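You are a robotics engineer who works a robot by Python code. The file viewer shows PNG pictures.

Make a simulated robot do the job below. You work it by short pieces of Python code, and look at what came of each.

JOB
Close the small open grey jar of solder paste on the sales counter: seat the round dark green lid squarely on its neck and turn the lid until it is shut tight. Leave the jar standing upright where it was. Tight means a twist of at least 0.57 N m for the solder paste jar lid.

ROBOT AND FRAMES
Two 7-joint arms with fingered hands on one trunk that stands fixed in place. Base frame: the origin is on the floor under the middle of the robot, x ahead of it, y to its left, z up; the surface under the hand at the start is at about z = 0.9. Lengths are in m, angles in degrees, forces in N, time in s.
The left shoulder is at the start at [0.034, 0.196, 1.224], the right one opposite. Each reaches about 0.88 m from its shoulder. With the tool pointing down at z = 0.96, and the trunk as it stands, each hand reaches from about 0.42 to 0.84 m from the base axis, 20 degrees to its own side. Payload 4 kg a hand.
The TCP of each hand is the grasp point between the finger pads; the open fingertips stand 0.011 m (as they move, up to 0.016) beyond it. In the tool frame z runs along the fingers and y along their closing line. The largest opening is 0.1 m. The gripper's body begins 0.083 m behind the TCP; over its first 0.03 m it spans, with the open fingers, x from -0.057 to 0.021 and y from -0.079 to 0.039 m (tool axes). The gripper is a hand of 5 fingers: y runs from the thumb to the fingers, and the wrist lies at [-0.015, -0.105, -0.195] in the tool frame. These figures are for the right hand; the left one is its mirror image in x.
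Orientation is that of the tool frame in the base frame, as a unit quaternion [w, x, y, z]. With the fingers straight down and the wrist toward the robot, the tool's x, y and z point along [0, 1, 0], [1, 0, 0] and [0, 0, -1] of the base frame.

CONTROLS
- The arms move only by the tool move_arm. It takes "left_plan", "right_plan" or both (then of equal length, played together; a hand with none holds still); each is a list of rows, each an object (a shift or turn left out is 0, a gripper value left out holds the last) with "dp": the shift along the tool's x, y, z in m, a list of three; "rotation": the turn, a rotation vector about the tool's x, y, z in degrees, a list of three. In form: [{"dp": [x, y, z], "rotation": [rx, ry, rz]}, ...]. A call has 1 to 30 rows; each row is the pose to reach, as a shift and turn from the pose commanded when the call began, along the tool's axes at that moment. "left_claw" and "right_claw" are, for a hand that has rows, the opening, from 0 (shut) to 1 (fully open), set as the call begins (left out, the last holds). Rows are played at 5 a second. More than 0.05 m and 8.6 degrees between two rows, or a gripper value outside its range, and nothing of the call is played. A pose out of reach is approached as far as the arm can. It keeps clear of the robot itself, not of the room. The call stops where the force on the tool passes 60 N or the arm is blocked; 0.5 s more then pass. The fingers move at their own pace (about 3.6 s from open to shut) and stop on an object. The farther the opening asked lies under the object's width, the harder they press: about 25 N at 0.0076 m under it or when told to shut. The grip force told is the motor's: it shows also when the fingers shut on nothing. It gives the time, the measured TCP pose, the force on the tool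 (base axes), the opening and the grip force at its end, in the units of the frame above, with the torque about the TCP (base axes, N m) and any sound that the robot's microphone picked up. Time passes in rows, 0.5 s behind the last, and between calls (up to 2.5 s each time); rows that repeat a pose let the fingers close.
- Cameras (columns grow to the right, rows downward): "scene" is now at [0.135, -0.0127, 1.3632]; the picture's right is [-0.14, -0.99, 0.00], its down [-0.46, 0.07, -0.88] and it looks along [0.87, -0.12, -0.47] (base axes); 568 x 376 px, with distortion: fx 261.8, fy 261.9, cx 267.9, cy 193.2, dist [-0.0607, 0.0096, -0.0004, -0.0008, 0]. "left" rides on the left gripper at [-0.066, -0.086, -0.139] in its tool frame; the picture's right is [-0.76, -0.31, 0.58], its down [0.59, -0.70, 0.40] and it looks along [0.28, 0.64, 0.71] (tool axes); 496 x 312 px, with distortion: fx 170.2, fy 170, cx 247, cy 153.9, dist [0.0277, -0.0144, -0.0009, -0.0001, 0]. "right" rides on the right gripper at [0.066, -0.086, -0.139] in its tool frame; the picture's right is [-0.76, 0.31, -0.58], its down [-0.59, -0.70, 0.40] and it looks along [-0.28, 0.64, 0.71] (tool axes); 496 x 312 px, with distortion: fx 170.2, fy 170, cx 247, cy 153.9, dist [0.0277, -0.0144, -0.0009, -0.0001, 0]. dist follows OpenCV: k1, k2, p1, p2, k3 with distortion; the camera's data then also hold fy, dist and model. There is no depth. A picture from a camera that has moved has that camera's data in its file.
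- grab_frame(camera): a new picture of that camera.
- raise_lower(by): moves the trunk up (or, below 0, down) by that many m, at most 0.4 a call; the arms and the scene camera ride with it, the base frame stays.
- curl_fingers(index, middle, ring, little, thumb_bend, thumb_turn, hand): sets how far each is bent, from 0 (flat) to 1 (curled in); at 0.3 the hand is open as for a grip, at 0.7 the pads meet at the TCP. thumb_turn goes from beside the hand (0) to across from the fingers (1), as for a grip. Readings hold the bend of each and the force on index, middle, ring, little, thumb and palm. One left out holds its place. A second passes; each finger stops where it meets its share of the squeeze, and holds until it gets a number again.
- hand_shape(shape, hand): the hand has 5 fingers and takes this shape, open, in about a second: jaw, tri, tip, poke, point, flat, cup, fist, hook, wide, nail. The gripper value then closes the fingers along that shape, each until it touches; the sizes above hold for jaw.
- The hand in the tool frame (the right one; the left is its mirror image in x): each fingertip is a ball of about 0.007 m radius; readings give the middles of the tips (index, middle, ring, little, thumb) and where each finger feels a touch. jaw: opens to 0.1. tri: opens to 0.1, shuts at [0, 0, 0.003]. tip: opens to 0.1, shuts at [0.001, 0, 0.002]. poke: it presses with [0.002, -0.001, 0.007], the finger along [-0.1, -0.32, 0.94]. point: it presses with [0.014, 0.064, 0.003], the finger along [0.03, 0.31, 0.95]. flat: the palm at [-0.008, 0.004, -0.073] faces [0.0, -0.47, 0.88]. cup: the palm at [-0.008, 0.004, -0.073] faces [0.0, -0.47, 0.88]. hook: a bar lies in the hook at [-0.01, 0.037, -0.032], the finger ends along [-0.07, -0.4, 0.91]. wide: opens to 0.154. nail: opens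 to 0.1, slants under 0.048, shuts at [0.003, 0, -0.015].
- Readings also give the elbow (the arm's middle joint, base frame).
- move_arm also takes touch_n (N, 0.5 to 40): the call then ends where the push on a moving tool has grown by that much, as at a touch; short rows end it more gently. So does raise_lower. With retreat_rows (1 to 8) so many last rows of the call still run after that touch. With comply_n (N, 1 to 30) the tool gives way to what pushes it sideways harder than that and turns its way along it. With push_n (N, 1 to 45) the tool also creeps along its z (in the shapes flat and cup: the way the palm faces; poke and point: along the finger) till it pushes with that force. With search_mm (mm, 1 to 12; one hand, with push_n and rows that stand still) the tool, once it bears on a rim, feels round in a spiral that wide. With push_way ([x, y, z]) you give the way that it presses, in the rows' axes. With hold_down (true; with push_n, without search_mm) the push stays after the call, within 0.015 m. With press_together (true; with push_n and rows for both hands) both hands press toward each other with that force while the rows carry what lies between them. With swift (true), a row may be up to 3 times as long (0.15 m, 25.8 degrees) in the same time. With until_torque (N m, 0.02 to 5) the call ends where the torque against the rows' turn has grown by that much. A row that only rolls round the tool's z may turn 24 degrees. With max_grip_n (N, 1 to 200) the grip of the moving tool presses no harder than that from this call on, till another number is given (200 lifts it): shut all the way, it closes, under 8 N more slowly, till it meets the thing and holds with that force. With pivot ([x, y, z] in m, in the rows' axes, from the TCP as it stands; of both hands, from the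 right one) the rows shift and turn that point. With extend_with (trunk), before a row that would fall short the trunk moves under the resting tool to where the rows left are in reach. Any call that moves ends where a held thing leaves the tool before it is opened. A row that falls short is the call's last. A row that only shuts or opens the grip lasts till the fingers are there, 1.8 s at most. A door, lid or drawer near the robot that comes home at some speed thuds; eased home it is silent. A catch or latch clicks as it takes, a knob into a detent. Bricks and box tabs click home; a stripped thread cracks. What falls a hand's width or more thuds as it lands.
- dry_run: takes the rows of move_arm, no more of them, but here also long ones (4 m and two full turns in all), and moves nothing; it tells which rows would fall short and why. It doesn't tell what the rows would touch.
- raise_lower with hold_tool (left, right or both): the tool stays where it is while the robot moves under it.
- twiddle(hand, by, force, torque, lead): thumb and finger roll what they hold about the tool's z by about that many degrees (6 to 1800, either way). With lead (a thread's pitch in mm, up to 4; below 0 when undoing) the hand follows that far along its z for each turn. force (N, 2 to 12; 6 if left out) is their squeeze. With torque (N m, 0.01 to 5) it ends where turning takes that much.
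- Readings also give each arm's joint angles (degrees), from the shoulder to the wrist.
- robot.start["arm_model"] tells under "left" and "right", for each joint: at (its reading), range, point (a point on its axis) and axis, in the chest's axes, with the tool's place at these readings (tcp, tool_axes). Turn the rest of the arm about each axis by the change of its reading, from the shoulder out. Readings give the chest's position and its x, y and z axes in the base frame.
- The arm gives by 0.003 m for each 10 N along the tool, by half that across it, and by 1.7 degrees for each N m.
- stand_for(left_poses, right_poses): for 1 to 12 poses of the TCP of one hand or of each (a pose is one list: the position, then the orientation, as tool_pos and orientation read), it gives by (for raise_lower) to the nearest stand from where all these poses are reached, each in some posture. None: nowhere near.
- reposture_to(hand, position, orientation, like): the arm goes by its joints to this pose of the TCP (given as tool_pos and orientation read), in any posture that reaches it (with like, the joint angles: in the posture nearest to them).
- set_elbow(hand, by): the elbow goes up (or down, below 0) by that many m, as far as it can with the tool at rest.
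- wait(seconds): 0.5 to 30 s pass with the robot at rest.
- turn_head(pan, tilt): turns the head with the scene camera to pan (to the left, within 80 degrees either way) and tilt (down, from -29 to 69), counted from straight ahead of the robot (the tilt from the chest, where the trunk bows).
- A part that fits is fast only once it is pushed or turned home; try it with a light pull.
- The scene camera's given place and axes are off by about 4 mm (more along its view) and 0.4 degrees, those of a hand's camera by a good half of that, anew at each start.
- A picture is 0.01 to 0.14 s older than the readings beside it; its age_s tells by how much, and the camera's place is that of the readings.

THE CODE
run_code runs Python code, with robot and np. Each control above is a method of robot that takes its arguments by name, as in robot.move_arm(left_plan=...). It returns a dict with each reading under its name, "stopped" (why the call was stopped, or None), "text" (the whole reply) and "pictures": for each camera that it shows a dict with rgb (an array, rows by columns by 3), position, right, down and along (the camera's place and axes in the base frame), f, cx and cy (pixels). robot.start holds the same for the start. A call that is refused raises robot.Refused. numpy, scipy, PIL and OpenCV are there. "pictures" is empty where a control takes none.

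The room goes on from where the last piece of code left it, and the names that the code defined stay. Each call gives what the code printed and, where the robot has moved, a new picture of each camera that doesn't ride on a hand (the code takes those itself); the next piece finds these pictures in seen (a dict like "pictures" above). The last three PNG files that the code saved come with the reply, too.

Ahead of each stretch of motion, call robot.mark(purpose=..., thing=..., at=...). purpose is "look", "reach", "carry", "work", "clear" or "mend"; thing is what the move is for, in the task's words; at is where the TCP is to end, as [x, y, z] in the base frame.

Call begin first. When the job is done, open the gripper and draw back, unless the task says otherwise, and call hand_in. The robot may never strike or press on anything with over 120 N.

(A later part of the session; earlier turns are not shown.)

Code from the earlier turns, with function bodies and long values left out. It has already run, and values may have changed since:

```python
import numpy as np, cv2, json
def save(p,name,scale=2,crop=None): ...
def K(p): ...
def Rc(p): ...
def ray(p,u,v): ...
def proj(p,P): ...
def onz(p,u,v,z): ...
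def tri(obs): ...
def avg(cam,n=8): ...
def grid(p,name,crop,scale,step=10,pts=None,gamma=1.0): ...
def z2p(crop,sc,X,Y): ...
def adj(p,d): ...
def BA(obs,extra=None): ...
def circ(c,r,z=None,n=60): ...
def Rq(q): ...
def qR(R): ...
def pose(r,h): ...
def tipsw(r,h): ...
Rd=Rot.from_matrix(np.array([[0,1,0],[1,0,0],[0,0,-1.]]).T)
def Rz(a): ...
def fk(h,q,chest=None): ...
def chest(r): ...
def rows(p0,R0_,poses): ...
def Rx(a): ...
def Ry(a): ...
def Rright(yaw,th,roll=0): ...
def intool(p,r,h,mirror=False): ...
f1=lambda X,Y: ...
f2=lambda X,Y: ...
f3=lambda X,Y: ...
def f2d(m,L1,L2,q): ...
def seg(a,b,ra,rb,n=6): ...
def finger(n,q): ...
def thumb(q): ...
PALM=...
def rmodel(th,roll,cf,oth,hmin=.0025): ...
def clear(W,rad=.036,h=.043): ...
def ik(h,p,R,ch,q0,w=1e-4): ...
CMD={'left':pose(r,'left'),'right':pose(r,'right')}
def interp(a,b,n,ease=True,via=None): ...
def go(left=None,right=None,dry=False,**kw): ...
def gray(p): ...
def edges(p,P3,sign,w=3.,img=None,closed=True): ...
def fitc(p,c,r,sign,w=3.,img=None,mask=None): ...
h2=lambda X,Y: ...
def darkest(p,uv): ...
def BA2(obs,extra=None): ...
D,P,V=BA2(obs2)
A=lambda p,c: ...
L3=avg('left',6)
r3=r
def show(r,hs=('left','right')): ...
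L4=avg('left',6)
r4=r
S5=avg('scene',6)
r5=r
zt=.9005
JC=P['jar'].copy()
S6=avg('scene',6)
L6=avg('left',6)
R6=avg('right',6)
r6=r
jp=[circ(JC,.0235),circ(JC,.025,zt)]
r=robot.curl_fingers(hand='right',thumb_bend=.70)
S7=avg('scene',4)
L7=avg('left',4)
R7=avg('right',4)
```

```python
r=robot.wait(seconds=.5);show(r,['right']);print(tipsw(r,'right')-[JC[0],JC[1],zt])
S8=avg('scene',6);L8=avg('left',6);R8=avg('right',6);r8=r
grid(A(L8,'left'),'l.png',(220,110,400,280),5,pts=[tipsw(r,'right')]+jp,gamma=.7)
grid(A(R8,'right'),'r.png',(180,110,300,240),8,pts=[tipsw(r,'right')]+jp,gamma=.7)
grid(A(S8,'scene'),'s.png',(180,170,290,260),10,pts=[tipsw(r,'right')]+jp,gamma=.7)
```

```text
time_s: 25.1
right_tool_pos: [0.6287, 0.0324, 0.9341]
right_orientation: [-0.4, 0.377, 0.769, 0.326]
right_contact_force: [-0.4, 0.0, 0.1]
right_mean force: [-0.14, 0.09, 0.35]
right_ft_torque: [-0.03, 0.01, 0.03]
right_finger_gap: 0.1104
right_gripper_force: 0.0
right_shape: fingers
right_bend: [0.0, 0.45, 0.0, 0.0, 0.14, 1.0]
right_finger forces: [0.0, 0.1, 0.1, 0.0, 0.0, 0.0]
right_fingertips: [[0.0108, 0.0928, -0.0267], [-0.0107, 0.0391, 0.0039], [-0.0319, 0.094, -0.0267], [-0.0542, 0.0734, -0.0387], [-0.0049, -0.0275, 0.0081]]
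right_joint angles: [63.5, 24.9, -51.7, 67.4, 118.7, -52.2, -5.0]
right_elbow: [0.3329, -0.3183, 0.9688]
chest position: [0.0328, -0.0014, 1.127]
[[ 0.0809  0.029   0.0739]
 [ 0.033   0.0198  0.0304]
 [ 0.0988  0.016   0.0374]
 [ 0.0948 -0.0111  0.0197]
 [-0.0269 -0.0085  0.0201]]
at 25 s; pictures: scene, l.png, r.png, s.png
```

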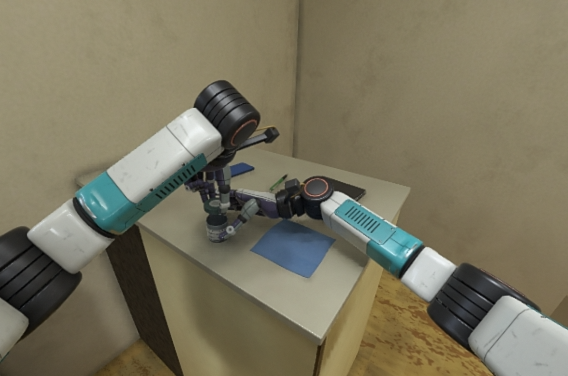

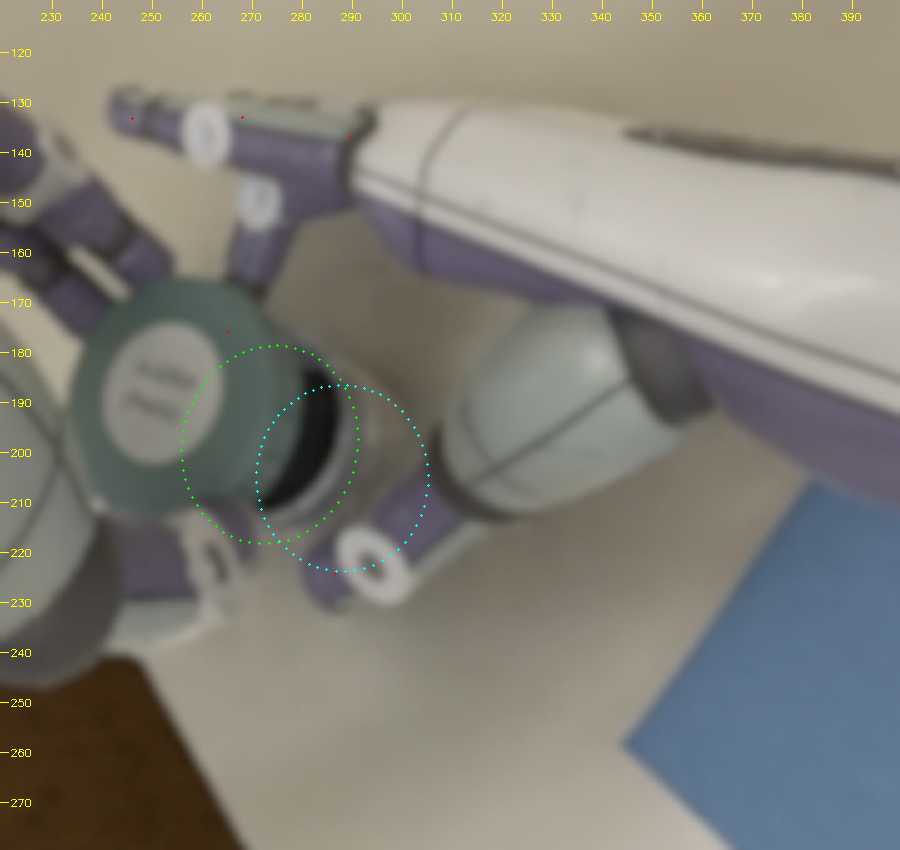

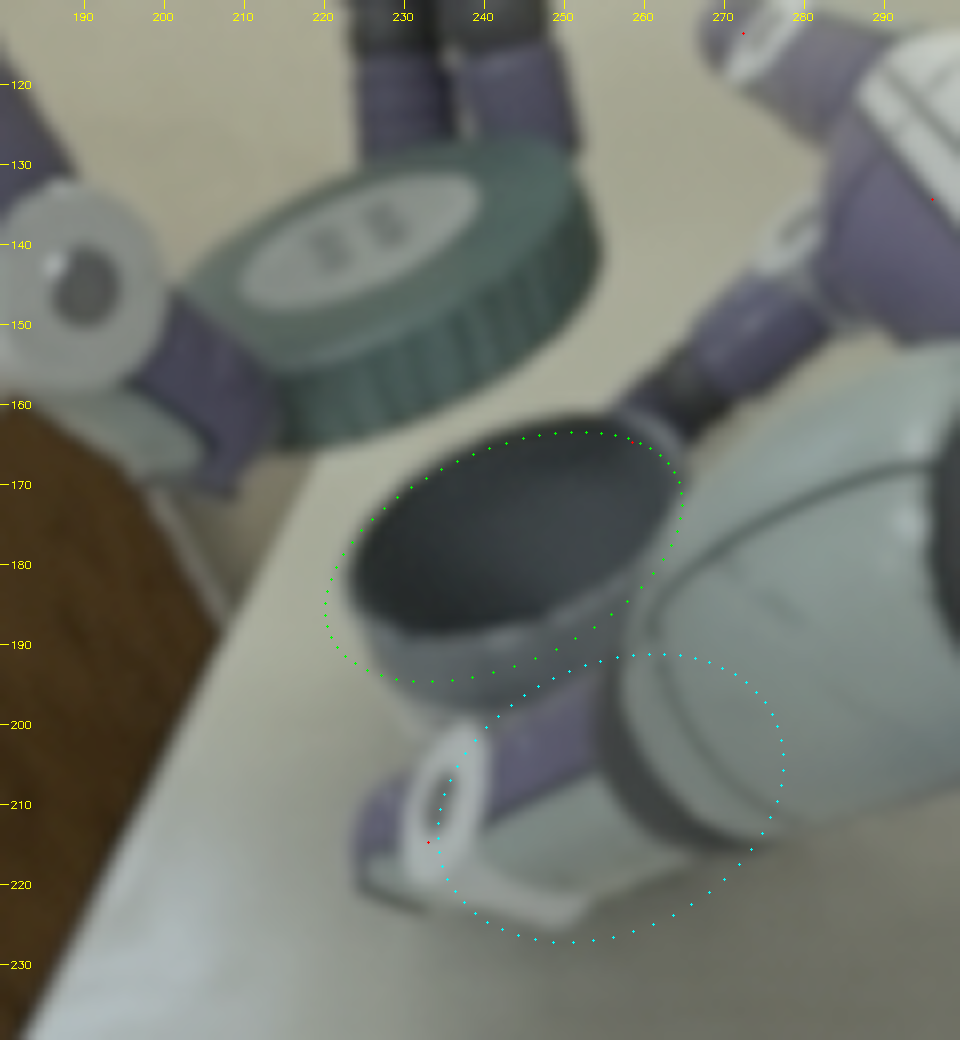

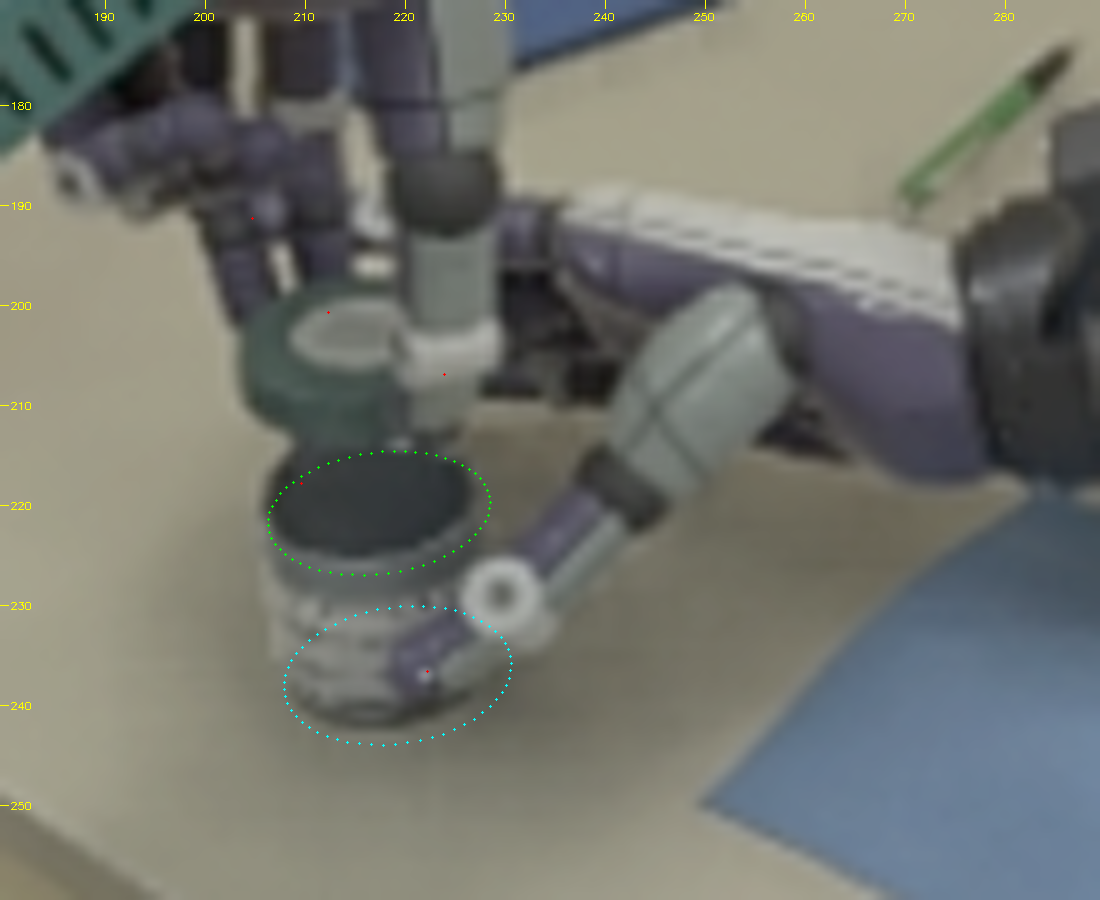

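```python
qS,qL,qR_=A(S8,'scene'),A(L8,'left'),A(R8,'right')
gS=lambda X,Y:(qS,*z2p((180,170),10,X,Y));gL=lambda X,Y:(qL,*z2p((220,110),5,X,Y));gR=lambda X,Y:(qR_,*z2p((180,110),8,X,Y))
def tl(X,r,h): p,R=pose(r,h);return R.inv().apply(X-p)
for n,h,o in [('R IP screw','right',[gR(443,800),gL(372,566),gS(502,594)]),('R knuckle','right',[gR(700,750),gL(478,468),gS(622,490)]),('R mid PIP screw','right',[gR(795,235),gL(258,200)]),('L IP screw','left',[gR(87,285),gL(210,560),gS(500,345)]),('L nail','left',[gR(220,495),gS(445,440)])]:
    X,e=tri(o);print(n,tl(X,r8,h),e)
print('before',fitc(A(R6,'right'),JC,.022,1,mask=lambda E:~((E[:,0]>252)&(E[:,1]<170))),fitc(A(S6,'scene'),JC,.022,1,2,mask=lambda E:E[:,1]>217.5))
c_r=fitc(qR_,JC+[.005,.003,0],.022,1,mask=lambda E:~((E[:,0]>255)&(E[:,1]<167)));c_s=fitc(qS,JC+[.005,.003,0],.022,1,2,mask=lambda E:E[:,1]>217)
print('jar now',c_r,c_s)
pL,RL=pose(r8,'left');lc=pL+RL.apply([-.001,-.001,.002])
a=fitc(qL,lc,.0146,-1,4);b=fitc(qR_,lc,.0146,-1,4);print(a,b)
X,e=tri([(qL,*proj(qL,a[0])[0]),(qR_,*proj(qR_,b[0])[0])]);print('label',X,e,tl(X,r8,'left'))
for pp,rr in((L3,r3),(L4,r4),(L6,r6),(L8,r8)):
    p_,R_=pose(rr,'left');q=A(pp,'left');a=fitc(q,p_+R_.apply([-.001,-.001,.002]),.0146,-1,4);print(tl(a[0],rr,'left'),a[1:],proj(q,a[0]))
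```

```text
R IP screw [ 0.0054 -0.0316 -0.0138] [array([0.26, 0.28]), array([0.2, 0.3]), array([-0.21, -0.17])]
R knuckle [-0.0011 -0.0275 -0.0465] [array([ 0.79, -1.7 ]), array([0.75, 1.07]), array([-0.2 ,  0.19])]
R mid PIP screw [-0.004   0.054  -0.0347] [array([ 0.82, -0.4 ]), array([-0.36,  0.67])]
L IP screw [-0.0077 -0.0438 -0.0142] [array([0.33, 1.82]), array([3.2 , 1.69]), array([-1.36, -1.34])]
L nail [-0.0006 -0.0361  0.0116] [array([-0.01,  0.  ]), array([0., 0.])]
before (array([0.6305, 0.0338, 0.9438]), np.float64(0.022341546821293762), np.float64(0.0005843181052808986)) (array([0.6313, 0.0323, 0.9438]), np.float64(0.021964820563828657), np.float64(0.0004935385684134185))
jar now (array([0.6357, 0.0358, 0.9438]), np.float64(0.022394071821169162), np.float64(0.0004726216959474536)) (array([0.6371, 0.0347, 0.9438]), np.float64(0.022521702270422283), np.float64(0.0005619756284807489))
(array([0.6316, 0.0324, 0.9888]), np.float64(0.014395420664235237), np.float64(0.00010844586393621068)) (array([0.6301, 0.0303, 0.9888]), np.float64(0.014323605103772126), np.float64(0.0005061829603470561))
label [0.6316 0.0333 0.9877] [array([-0.15,  0.37]), array([ 0.39, -0.19])] [ 0.     -0.0008  0.0031]
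[-0.0016  0.0021  0.002 ] (np.float64(0.014165026108671671), np.float64(7.680372327071409e-05)) [[249.8322 186.8614]]
[-0.0022 -0.0001  0.002 ] (np.float64(0.014183091043510562), np.float64(8.942399115391246e-05)) [[251.1636 187.5505]]
[-0.0019 -0.0014  0.002 ] (np.float64(0.014203371218907782), np.float64(0.00012093376483934148)) [[251.5467 187.6885]]
[-0.0008 -0.0013  0.002 ] (np.float64(0.014395420664235237), np.float64(0.00010844586393621068)) [[251.52   187.6989]]
at 25 s; pictures: none, as the robot has not moved
```

```python
tS5=intool(A(S5,'scene'),r5,'right');tL8=intool(qL,r8,'right');tR8=intool(qR_,r8,'right');tS8=intool(qS,r8,'right')
k5=lambda X,Y:(tS5,*z2p((195,150),7,X,Y));kL=lambda X,Y:(tL8,*z2p((220,110),5,X,Y));kR=lambda X,Y:(tR8,*z2p((180,95),5,X,Y))
print('idx PIP screw',tri([k5(376,159),kL(206,134),kR(490,88)]))
print('idx MCP top',tri([k5(478,170),kL(352,135)]))
print('palm front top',tri([k5(480,208),kL(355,205),kR(515,220)]))
grid(qR_,'r.png',(100,0,330,180),6,pts=[tipsw(r,'left')],gamma=.6)
grid(qL,'l.png',(170,100,330,230),7,pts=[tipsw(r,'left')],gamma=.6)
```

```text
idx PIP screw (array([ 0.0189,  0.0617, -0.0521]), [array([-0.1 ,  0.24]), array([ 0.38, -0.07]), array([-0.15, -0.71])])
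idx MCP top (array([ 0.0119,  0.0364, -0.0769]), [array([0.1 , 0.04]), array([-0.23, -0.01])])
palm front top (array([ 0.0129,  0.021 , -0.0674]), [array([-0.97,  0.49]), array([1.41, 3.59]), array([ 3.87, -5.23])])
at 25 s; pictures: r.png, l.png
```

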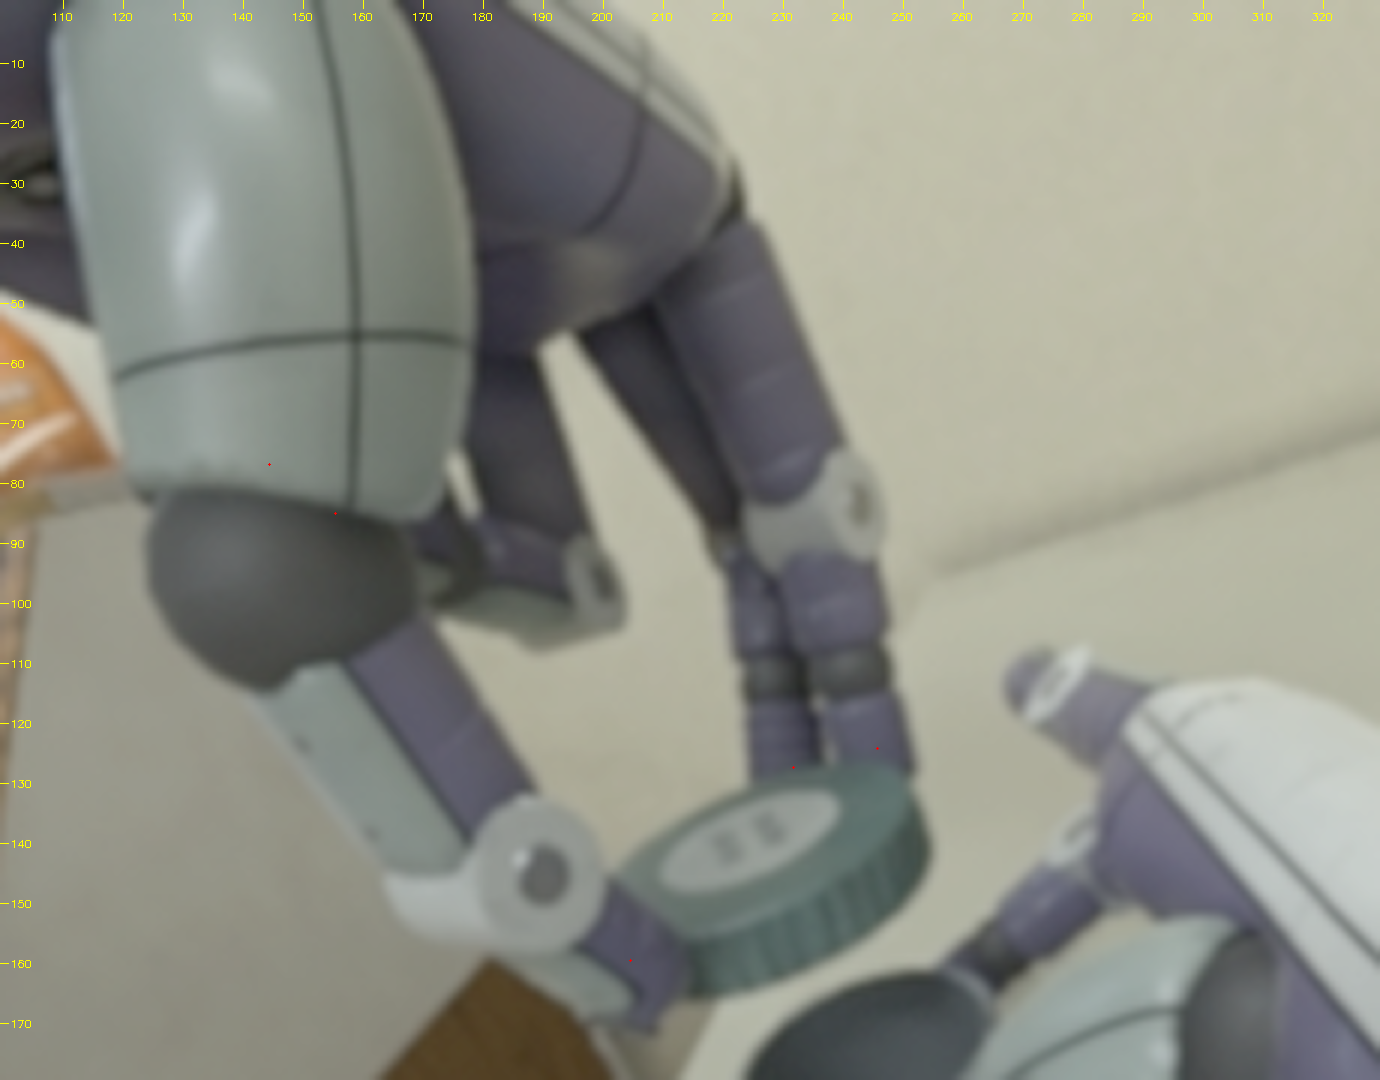

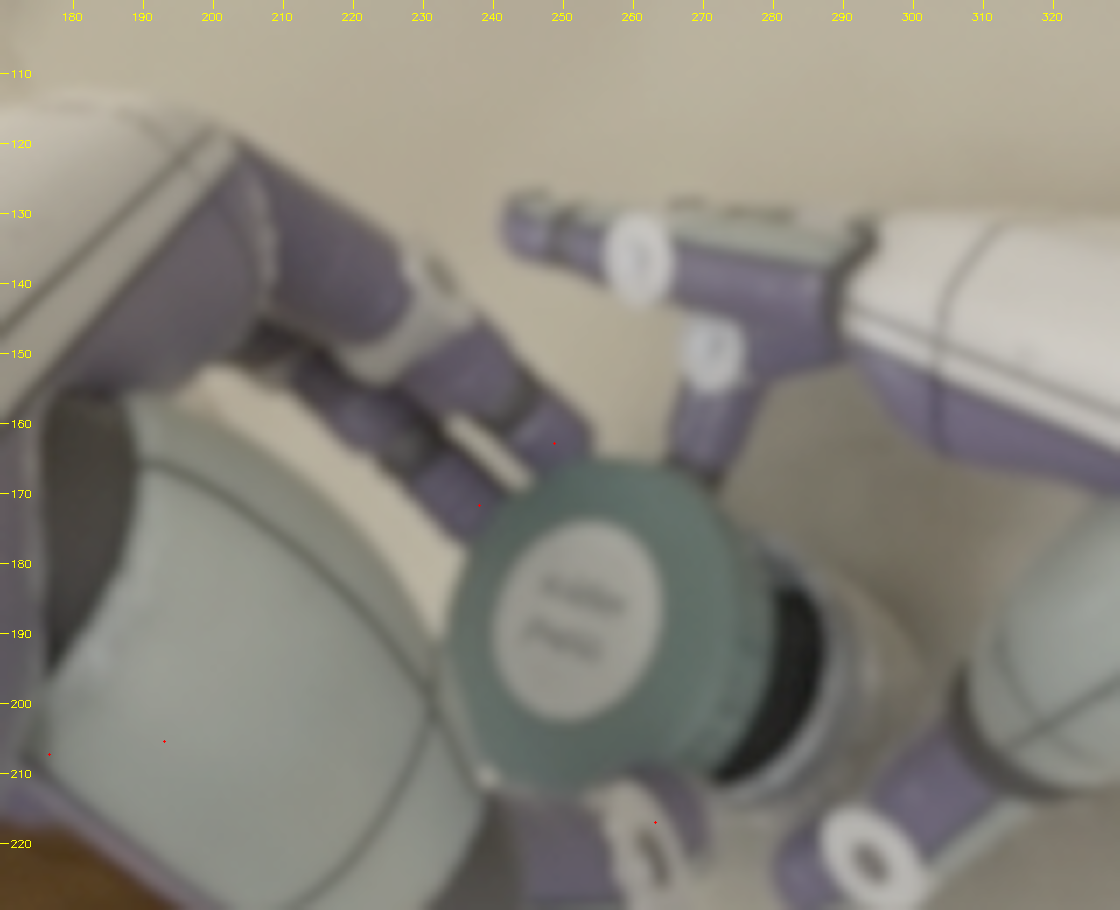

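```python
uR=intool(qR_,r8,'left');uL=intool(qL,r8,'left');uS=intool(qS,r8,'left')
mR=lambda X,Y:(uR,*z2p((100,0),6,X,Y));mL=lambda X,Y:(uL,*z2p((170,100),7,X,Y));mS=lambda X,Y:(uS,*z2p((180,170),10,X,Y))
print(tri([mR(858,500),mL(438,272)]));print(tri([mR(748,545),mL(262,335)]));print('thumb knuckle',tri([mR(280,585),mS(445,190)]))
LM=np.array(seg([-.007,.031,-.074],[-.009,.043,-.036],.01,.009)+seg([-.009,.043,-.036],[-.0082,.028,.0035],.0085,.0065)+seg([.01,.034,-.072],[.01,.049,-.034],.01,.009)+seg([.01,.049,-.034],[.0087,.028,.004],.0085,.0065)
 +seg([-.004,-.052,-.046],[0,-.044,-.014],.011,.0095)+seg([0,-.044,-.014],[0,-.033,.004],.01,.008)+seg([.028,.03,-.074],[.03,.015,-.038],.01,.009)+seg([.047,.022,-.078],[.045,.012,-.048],.01,.009)+[np.r_[-x[0],x[1:]] for x in PALM])
RM=np.array(seg([.007,.031,-.074],[.011,.062,-.052],.0105,.009)+seg([.011,.062,-.052],[.011,.093,-.027],.009,.007)+seg([-.01,.034,-.072],[-.0105,.052,-.034],.01,.009)+seg([-.0105,.052,-.034],[-.0107,.035,.004],.0085,.0065)
 +seg([.003,-.022,-.085],[-.001,-.0275,-.0465],.018,.0105)+seg([-.001,-.0275,-.0465],[-.003,-.032,-.014],.009,.009)+seg([-.003,-.032,-.014],[-.005,-.027,.008],.01,.007)+seg([.008,.02,-.075],[.005,-.05,-.112],.012,.017)+list(PALM[12:]))
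RR=Rright(25,28,-12)
tt,tm=np.array([-.005,-.0275,.0081]),np.array([-.0107,.0391,.0039])
JC=np.array([.6364,.0353,.9438])
mid=RR.apply((tt+tm)/2-[0,0,.001]);PR=np.r_[JC[:2]-mid[:2],zt+.0238]
print(PR,PR+RR.apply(np.array(r['right_fingertips']))-[JC[0],JC[1],zt])
def hh(pl_,Rl_,pr_,Rr_):
    a=pl_+Rl_.apply(LM[:,:3]);b=pr_+Rr_.apply(RM[:,:3]);d=np.linalg.norm(a[:,None]-b[None],axis=2)-LM[:,3:4]-RM[:,3][None]
    i,j=np.unravel_index(d.argmin(),d.shape);return round(d.min(),4),LM[i,:3],RM[j,:3]
for y in range(60,-121,-10): print(y,*hh(np.r_[JC[:2],.9485],Rz(y)*Rd,PR,RR))
```

```text
(array([-0.0162,  0.0357, -0.0329]), [array([ 0.82, -0.48]), array([-0.38,  0.77])])
(array([ 0.0185,  0.0554, -0.0294]), [array([ 0.66, -0.35]), array([-0.3 ,  0.67])])
thumb knuckle (array([ 0.0002, -0.0472, -0.049 ]), [array([0.02, 0.42]), array([ 0.  , -0.12])])
[0.6304 0.031  0.9243] [[ 0.0782  0.0244  0.0627]
 [ 0.0296  0.0149  0.0199]
 [ 0.0956  0.011   0.026 ]
 [ 0.0912 -0.0163  0.0086]
 [-0.0304 -0.0133  0.0107]]
60 0.0034 [ 0.    -0.033  0.004] [-0.0022 -0.0302 -0.027 ]
50 0.0052 [ 0.    -0.033  0.004] [-0.0026 -0.0311 -0.0205]
40 0.0069 [ 0.    -0.033  0.004] [-0.003 -0.032 -0.014]
30 0.0057 [-0.0082  0.028   0.0035] [-0.0106  0.0418 -0.0112]
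20 0.0049 [-0.0082  0.028   0.0035] [-0.0106  0.0452 -0.0188]
10 0.0051 [-0.0082  0.028   0.0035] [-0.0106  0.0452 -0.0188]
0 0.0042 [-0.0088  0.04   -0.0281] [ 0.0102  0.0558 -0.0564]
-10 0.0029 [-0.0088  0.04   -0.0281] [ 0.0094  0.0496 -0.0608]
-20 0.0001 [ 0.01   0.049 -0.034] [ 0.011  0.062 -0.052]
-30 -0.0015 [ 0.01   0.049 -0.034] [ 0.0102  0.0558 -0.0564]
-40 -0.0024 [ 0.01   0.049 -0.034] [ 0.0086  0.0434 -0.0652]
-50 -0.0022 [ 0.01   0.049 -0.034] [ 0.0078  0.0372 -0.0696]
-60 -0.0019 [ 0.01   0.049 -0.034] [ 0.008  0.02  -0.075]
-70 -0.0029 [ 0.01   0.049 -0.034] [ 0.008  0.02  -0.075]
-80 0.001 [ 0.01   0.049 -0.034] [ 0.008  0.02  -0.075]
-90 0.0041 [ 0.01   0.049 -0.034] [ 0.0074  0.006  -0.0824]
-100 0.0078 [-0.0082  0.028   0.0035] [-0.0022 -0.0302 -0.027 ]
-110 0.0087 [-0.0082  0.028   0.0035] [-0.0022 -0.0302 -0.027 ]
-120 0.0084 [0.0087 0.028  0.004 ] [-0.0018 -0.0293 -0.0335]
at 25 s; pictures: none, as the robot has not moved
```

```python
robot.mark(purpose='mend',thing='grey jar of solder paste',at=[.631,.032,.924])
r=robot.curl_fingers(hand='right',thumb_bend=.635);show(r,['right']);print(tipsw(r,'right')-[JC[0],JC[1],zt])
```

```text
time_s: 26.0
right_tool_pos: [0.6287, 0.0324, 0.9341]
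right_orientation: [-0.4, 0.377, 0.769, 0.326]
right_contact_force: [-0.2, 0.3, -0.1]
right_mean force: [-0.13, 0.18, -0.02]
right_ft_torque: [-0.03, 0.02, -0.04]
right_finger_gap: 0.1233
right_gripper_force: 0.0
right_shape: fingers
right_bend: [0.0, 0.45, 0.0, 0.0, 0.12, 1.0]
right_finger forces: [0.0, 0.0, 0.0, 0.1, 0.1, 0.0]
right_fingertips: [[0.0108, 0.0928, -0.0267], [-0.0107, 0.0391, 0.0039], [-0.0319, 0.094, -0.0267], [-0.0542, 0.0734, -0.0387], [-0.0043, -0.0399, 0.0073]]
right_joint angles: [63.5, 24.9, -51.7, 67.4, 118.7, -52.2, -5.0]
right_elbow: [0.3329, -0.3183, 0.9688]
chest position: [0.0328, -0.0014, 1.127]
[[ 0.0759  0.0258  0.0739]
 [ 0.028   0.0165  0.0304]
 [ 0.0938  0.0128  0.0374]
 [ 0.0898 -0.0144  0.0197]
 [-0.0422 -0.0185  0.0185]]
at 26 s; pictures: scene
```

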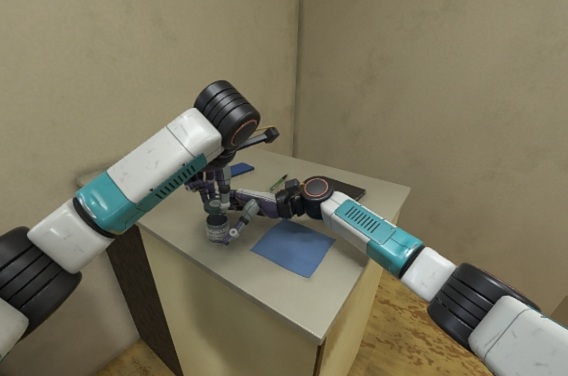

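```python
tt,tm=np.array([-.0043,-.0388,.0073]),np.array([-.0107,.025,.0039])
RR=Rright(25,28,-12)
dline=RR.apply(tm-tt)[:2];dline/=np.linalg.norm(dline)
Jt=JC[:2]-.005*dline
mid=RR.apply((tt+tm)/2-[0,0,.0007]);PR=np.r_[Jt-mid[:2],zt+.0248]
print(Jt,dline,PR,PR+RR.apply(np.array(r['right_fingertips']))-[JC[0],JC[1],zt])
pm,Rm=pose(r,'right');bias=CMD['right'][0]-pm;Rb=CMD['right'][1]*Rm.inv()
goal=(PR+bias,Rb*RR)
rp=interp(CMD['right'],(goal[0]+[0,0,.003],goal[1]),3)+[(goal[0]+[0,0,z],goal[1]) for z in(.002,.001,0)]
robot.mark(purpose='reach',thing='grey jar of solder paste',at=[float(x) for x in PR])
r=go(right=rp,touch_n=2.5);show(r,['right']);print(tipsw(r,'right')-[JC[0],JC[1],zt])
S9=avg('scene',6);L9=avg('left',6);R9=avg('right',6);r9=r
jp=[circ(JC,.0235),circ(JC,.025,zt)]
grid(A(L9,'left'),'l.png',(220,110,400,280),5,pts=[tipsw(r,'right')]+jp,gamma=.7)
grid(A(R9,'right'),'r.png',(180,110,300,240),8,pts=[tipsw(r,'right')]+jp,gamma=.7)
grid(A(S9,'scene'),'s.png',(180,170,290,260),10,pts=[tipsw(r,'right')]+jp,gamma=.7)
```

```text
[0.6319 0.0332] [0.9044 0.4267] [0.6367 0.0352 0.9253] [[ 0.0845  0.0286  0.0637]
 [ 0.036   0.0191  0.0209]
 [ 0.1019  0.0152  0.027 ]
 [ 0.0975 -0.0121  0.0096]
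 [-0.0345 -0.0157  0.0103]]
right meas-goal [-0.0011  0.0003  0.0001] [ 0.0401  0.3024 -0.0503]
time_s: 27.7
right_tool_pos: [0.6377, 0.0345, 0.9255]
right_orientation: [-0.404, 0.379, 0.769, 0.32]
right_contact_force: [-0.5, 0.0, -0.1]
right_ft_torque: [-0.01, -0.01, -0.01]
right_finger_gap: 0.1227
right_gripper_force: 0.1
right_shape: fingers
right_bend: [0.0, 0.45, 0.0, 0.0, 0.12, 1.0]
right_finger forces: [0.1, 0.1, 0.0, 0.0, 0.1, 0.0]
right_fingertips: [[0.0108, 0.0928, -0.0267], [-0.0107, 0.0391, 0.0039], [-0.0319, 0.094, -0.0267], [-0.0542, 0.0734, -0.0387], [-0.0043, -0.0399, 0.0073]]
right_joint angles: [64.1, 23.0, -51.6, 63.4, 118.8, -53.6, -6.6]
right_elbow: [0.3357, -0.3081, 0.9697]
right joints allow a turn about the tool's z of: [110.0, -40.0]
chest position: [0.0327, -0.0014, 1.127]
[[ 0.0853  0.0286  0.0641]
 [ 0.0368  0.0187  0.0212]
 [ 0.1028  0.0153  0.0274]
 [ 0.0986 -0.0119  0.01  ]
 [-0.0334 -0.0166  0.0104]]
at 28 s; pictures: scene, l.png, r.png, s.png
```

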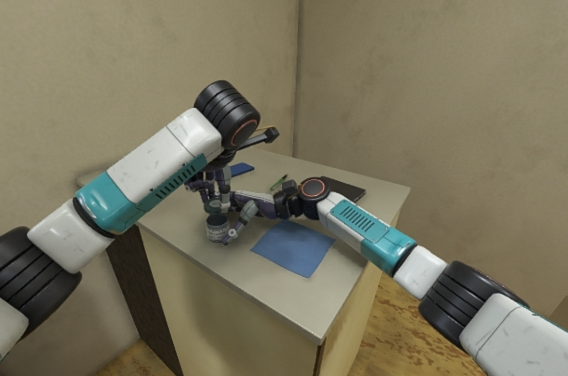

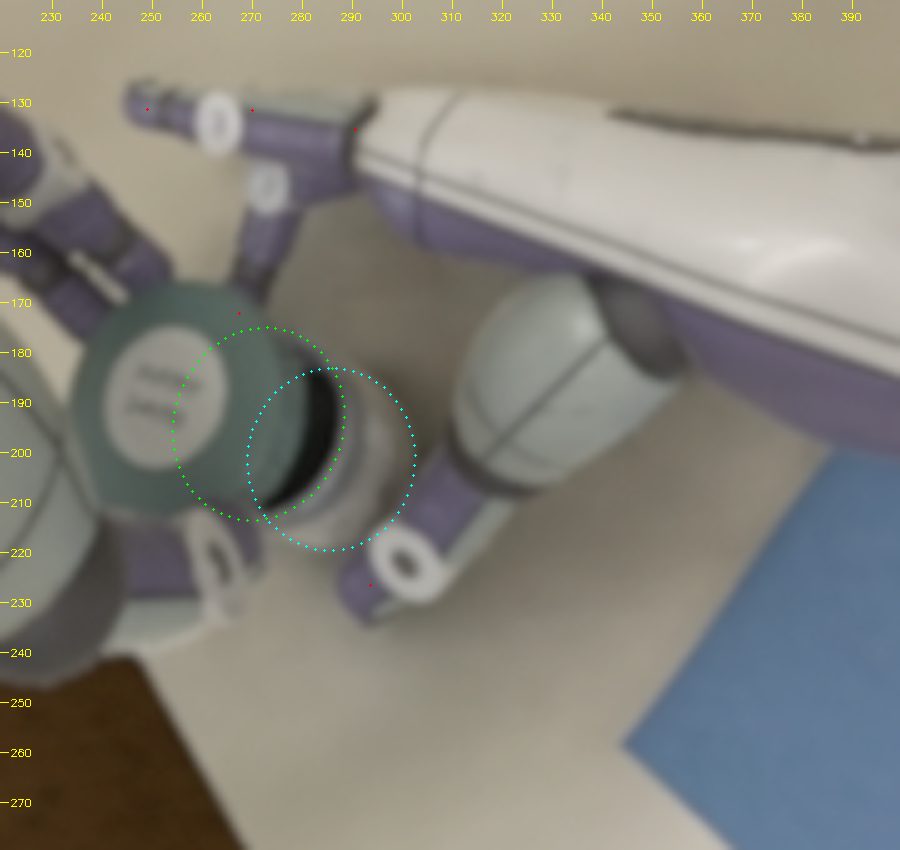

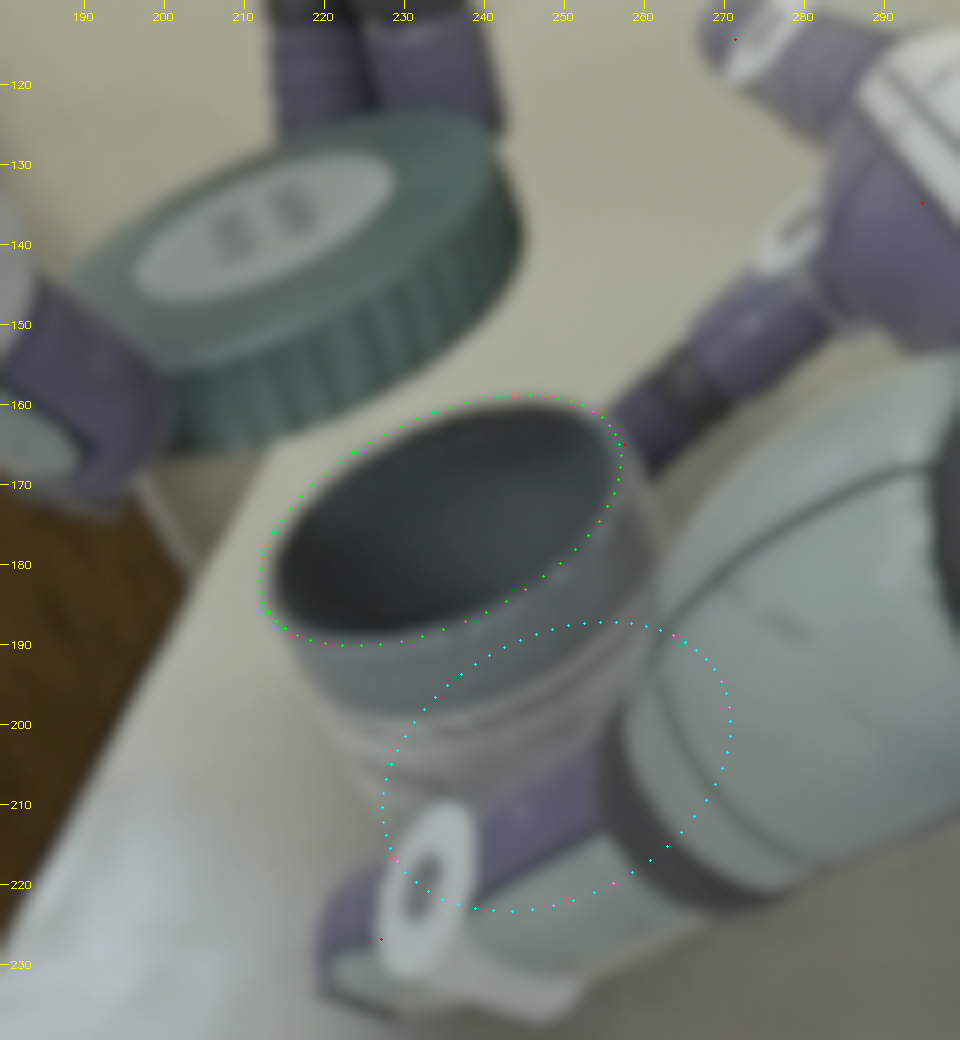

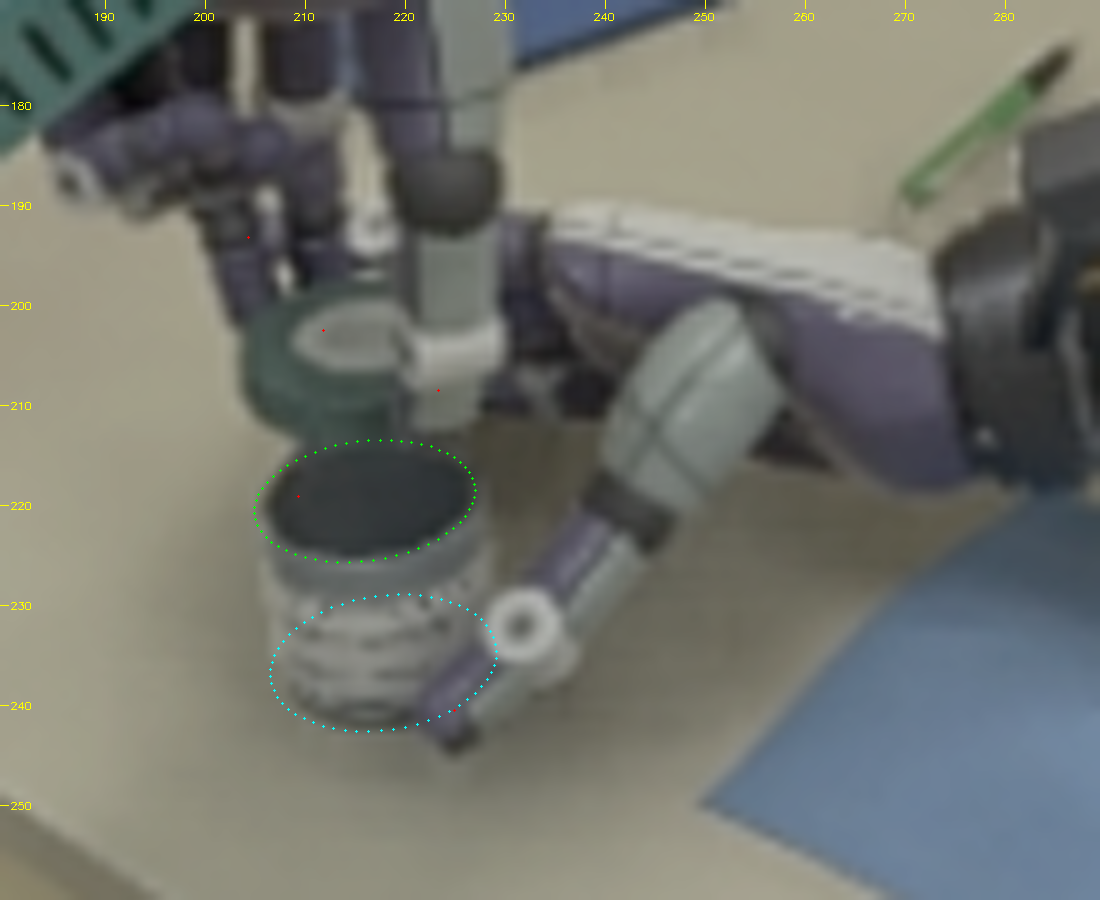

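```python
r=robot.curl_fingers(hand='right',middle=.70);show(r,['right']);print(tipsw(r,'right')-[JC[0],JC[1],zt])
def look(r,pts=[],n=6):
    S_,L_,R_=avg('scene',n),avg('left',n),avg('right',n)
    grid(A(L_,'left'),'l.png',(200,110,380,280),5,pts=pts,gamma=.7)
    grid(A(R_,'right'),'r.png',(180,110,300,240),8,pts=pts,gamma=.7)
    grid(A(S_,'scene'),'s.png',(170,170,280,260),10,pts=pts,gamma=.7)
    return S_,L_,R_
S10,L10,R10=look(r,[circ(P['jar'],.0235),circ(P['jar'],.025,zt)]);r10=r
```

```text
time_s: 29.0
right_tool_pos: [0.6379, 0.0345, 0.926]
right_orientation: [-0.404, 0.379, 0.769, 0.32]
right_contact_force: [0.8, -0.5, 0.2]
right_mean force: [0.03, 0.04, 0.08]
right_ft_torque: [-0.02, 0.02, 0.01]
right_finger_gap: 0.1299
right_gripper_force: 0.6
right_shape: fingers
right_bend: [0.0, 0.65, 0.0, 0.0, 0.08, 1.0]
right_finger forces: [0.0, 1.0, 0.0, 0.0, 1.0, 0.0]
right_fingertips: [[0.0108, 0.0928, -0.0267], [-0.0104, 0.0122, 0.0039], [-0.0319, 0.094, -0.0267], [-0.0542, 0.0734, -0.0387], [-0.0031, -0.0473, 0.0064]]
right_touch: [-, [-0.0102, 0.0065, 0.0056], -, -, [-0.0045, -0.0394, -0.0016]]
right_joint angles: [64.1, 23.0, -51.5, 63.3, 118.8, -53.6, -6.6]
right_elbow: [0.3357, -0.3081, 0.9697]
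chest position: [0.0327, -0.0014, 1.127]
[[ 0.0855  0.0286  0.0646]
 [ 0.0143  0.0051  0.017 ]
 [ 0.103   0.0153  0.0279]
 [ 0.0988 -0.0119  0.0105]
 [-0.0395 -0.0207  0.011 ]]
at 29 s; pictures: scene, l.png, r.png, s.png
```

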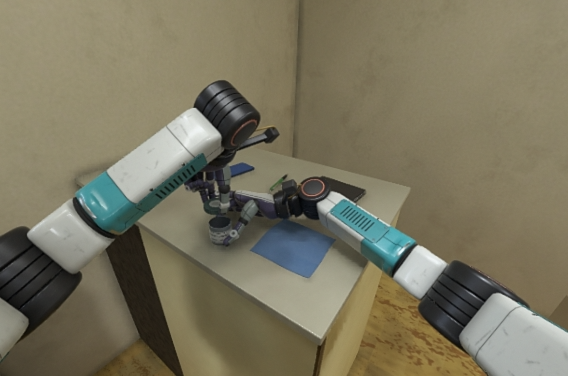

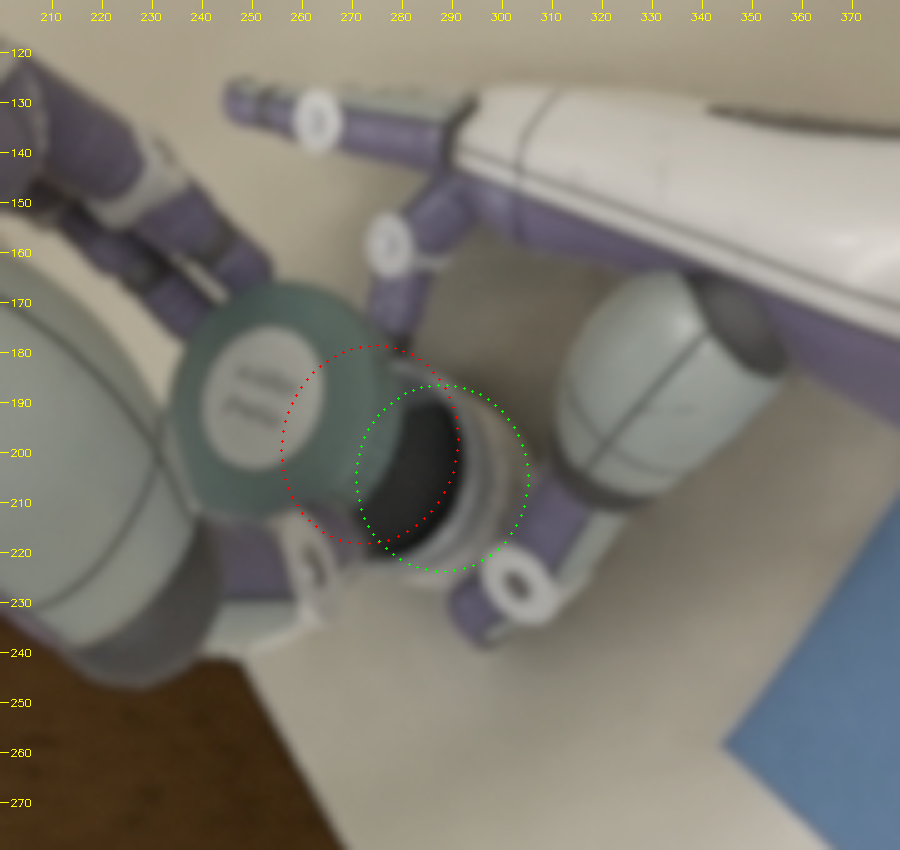

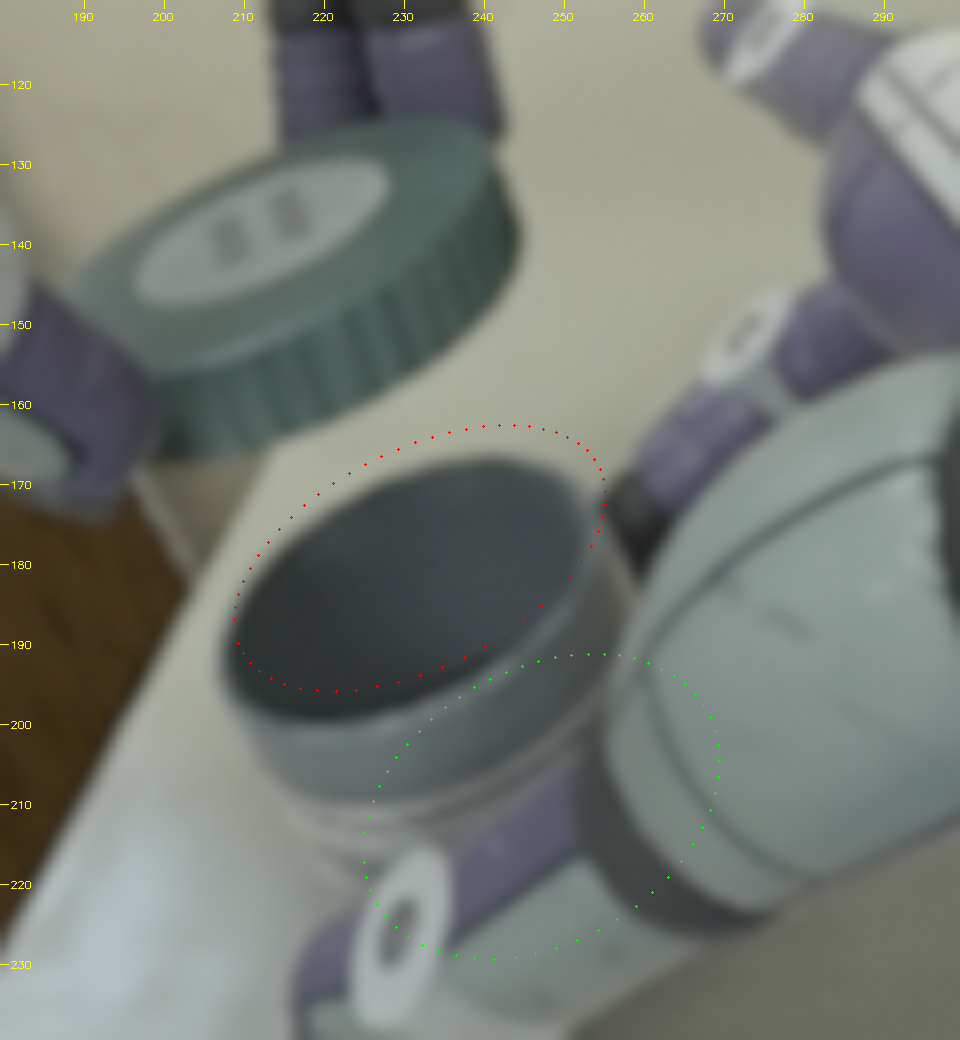

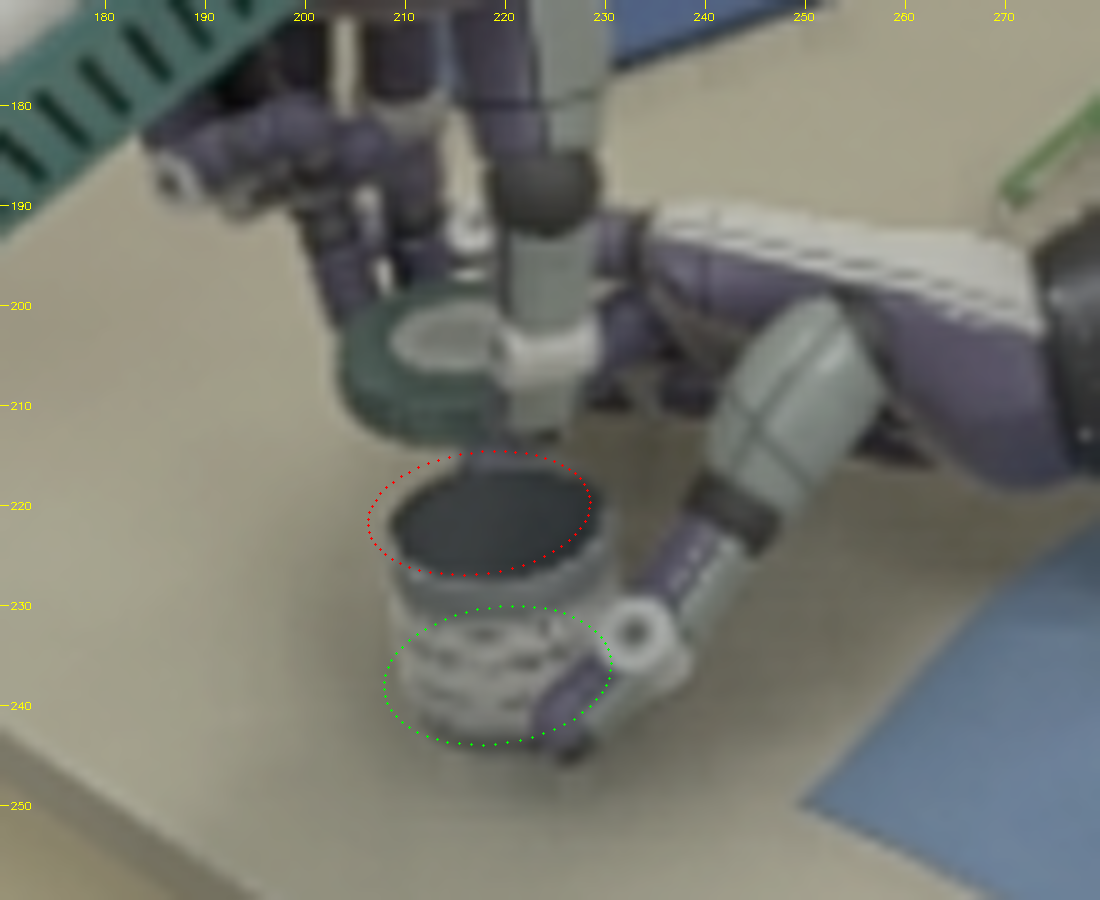

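```python
r=robot.curl_fingers(hand='right',thumb_bend=.9);show(r,['right']);print(tipsw(r,'right')-[JC[0],JC[1],zt])
r=robot.wait(seconds=1.);show(r);print(tipsw(r,'right')-[JC[0],JC[1],zt])
S11,L11,R11=look(r,[circ(P['jar'],.0235),circ(P['jar'],.025,zt)]);r11=r
```

```text
time_s: 30.1
right_tool_pos: [0.6379, 0.0345, 0.9256]
right_orientation: [-0.403, 0.379, 0.769, 0.321]
right_contact_force: [1.2, 0.2, -0.2]
right_mean force: [-0.14, 0.01, 0.05]
right_ft_torque: [-0.02, 0.0, 0.0]
right_finger_gap: 0.1386
right_gripper_force: 0.6
right_shape: fingers
right_bend: [0.0, 0.72, 0.0, 0.0, 0.09, 1.0]
right_finger forces: [0.0, 0.7, 0.0, 0.0, 0.8, 0.1]
right_fingertips: [[0.0108, 0.0928, -0.0267], [-0.0101, 0.0032, 0.0024], [-0.0319, 0.094, -0.0267], [-0.0542, 0.0734, -0.0387], [0.005, -0.0569, 0.0041]]
right_touch: [-, [-0.0073, -0.0032, 0.0029], -, -, [0.0038, -0.0484, -0.0045]]
right_joint angles: [64.1, 23.0, -51.5, 63.3, 118.8, -53.6, -6.6]
right_elbow: [0.3357, -0.3081, 0.9697]
chest position: [0.0328, -0.0014, 1.127]
[[ 0.0854  0.0284  0.0644]
 [ 0.0072 -0.0005  0.0159]
 [ 0.103   0.0152  0.0278]
 [ 0.0989 -0.0121  0.0103]
 [-0.0499 -0.0247  0.0168]]
time_s: 31.1
left_tool_pos: [0.6323, 0.0337, 0.9907]
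left_orientation: [0.0, 0.499, 0.866, 0.0]
left_contact_force: [0.2, 0.5, 0.4]
left_mean force: [0.04, 0.05, 0.16]
left_ft_torque: [0.01, -0.03, 0.04]
left_finger_gap: 0.042
left_gripper_force: 12.0
left_shape: tri
left_bend: [0.53, 0.54, 1.0, 1.0, 0.52, 1.0]
left_finger forces: [5.7, 5.8, 0.0, 0.0, 11.1, 0.0]
left_fingertips: [[-0.0076, 0.0282, 0.0042], [0.0082, 0.0252, 0.0038], [0.0232, -0.0193, -0.0546], [0.0318, -0.0174, -0.0622], [-0.0001, -0.0329, 0.0035]]
left_touch: [[-0.0085, 0.0228, 0.0046], [0.0076, 0.0222, 0.0044], -, -, [0.0006, -0.0282, 0.0037]]
left_joint angles: [79.6, 11.2, -55.6, 85.7, 27.9, -114.6, 75.2]
left_elbow: [0.3837, 0.2395, 1.0439]
right_tool_pos: [0.6379, 0.0345, 0.9257]
right_orientation: [-0.403, 0.379, 0.769, 0.321]
right_contact_force: [-0.4, 0.1, 0.4]
right_mean force: [0.15, 0.06, 0.01]
right_ft_torque: [0.03, 0.01, -0.03]
right_finger_gap: 0.1382
right_gripper_force: 0.4
right_shape: fingers
right_bend: [0.0, 0.72, 0.0, 0.0, 0.09, 1.0]
right_finger forces: [0.0, 0.8, 0.0, 0.0, 0.8, 0.0]
right_fingertips: [[0.0108, 0.0928, -0.0267], [-0.0101, 0.0032, 0.0024], [-0.0319, 0.094, -0.0267], [-0.0542, 0.0734, -0.0387], [0.005, -0.0569, 0.0041]]
right_touch: [-, [-0.0081, -0.0035, 0.0015], -, -, [0.0027, -0.0485, -0.0039]]
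right_joint angles: [64.1, 22.9, -51.5, 63.3, 118.8, -53.6, -6.6]
right_elbow: [0.3357, -0.3081, 0.9697]
chest position: [0.0328, -0.0014, 1.127]
[[ 0.0854  0.0284  0.0645]
 [ 0.0072 -0.0005  0.016 ]
 [ 0.103   0.0152  0.0279]
 [ 0.0989 -0.0121  0.0104]
 [-0.0499 -0.0247  0.0169]]
at 31 s; pictures: scene, l.png, r.png, s.png
```

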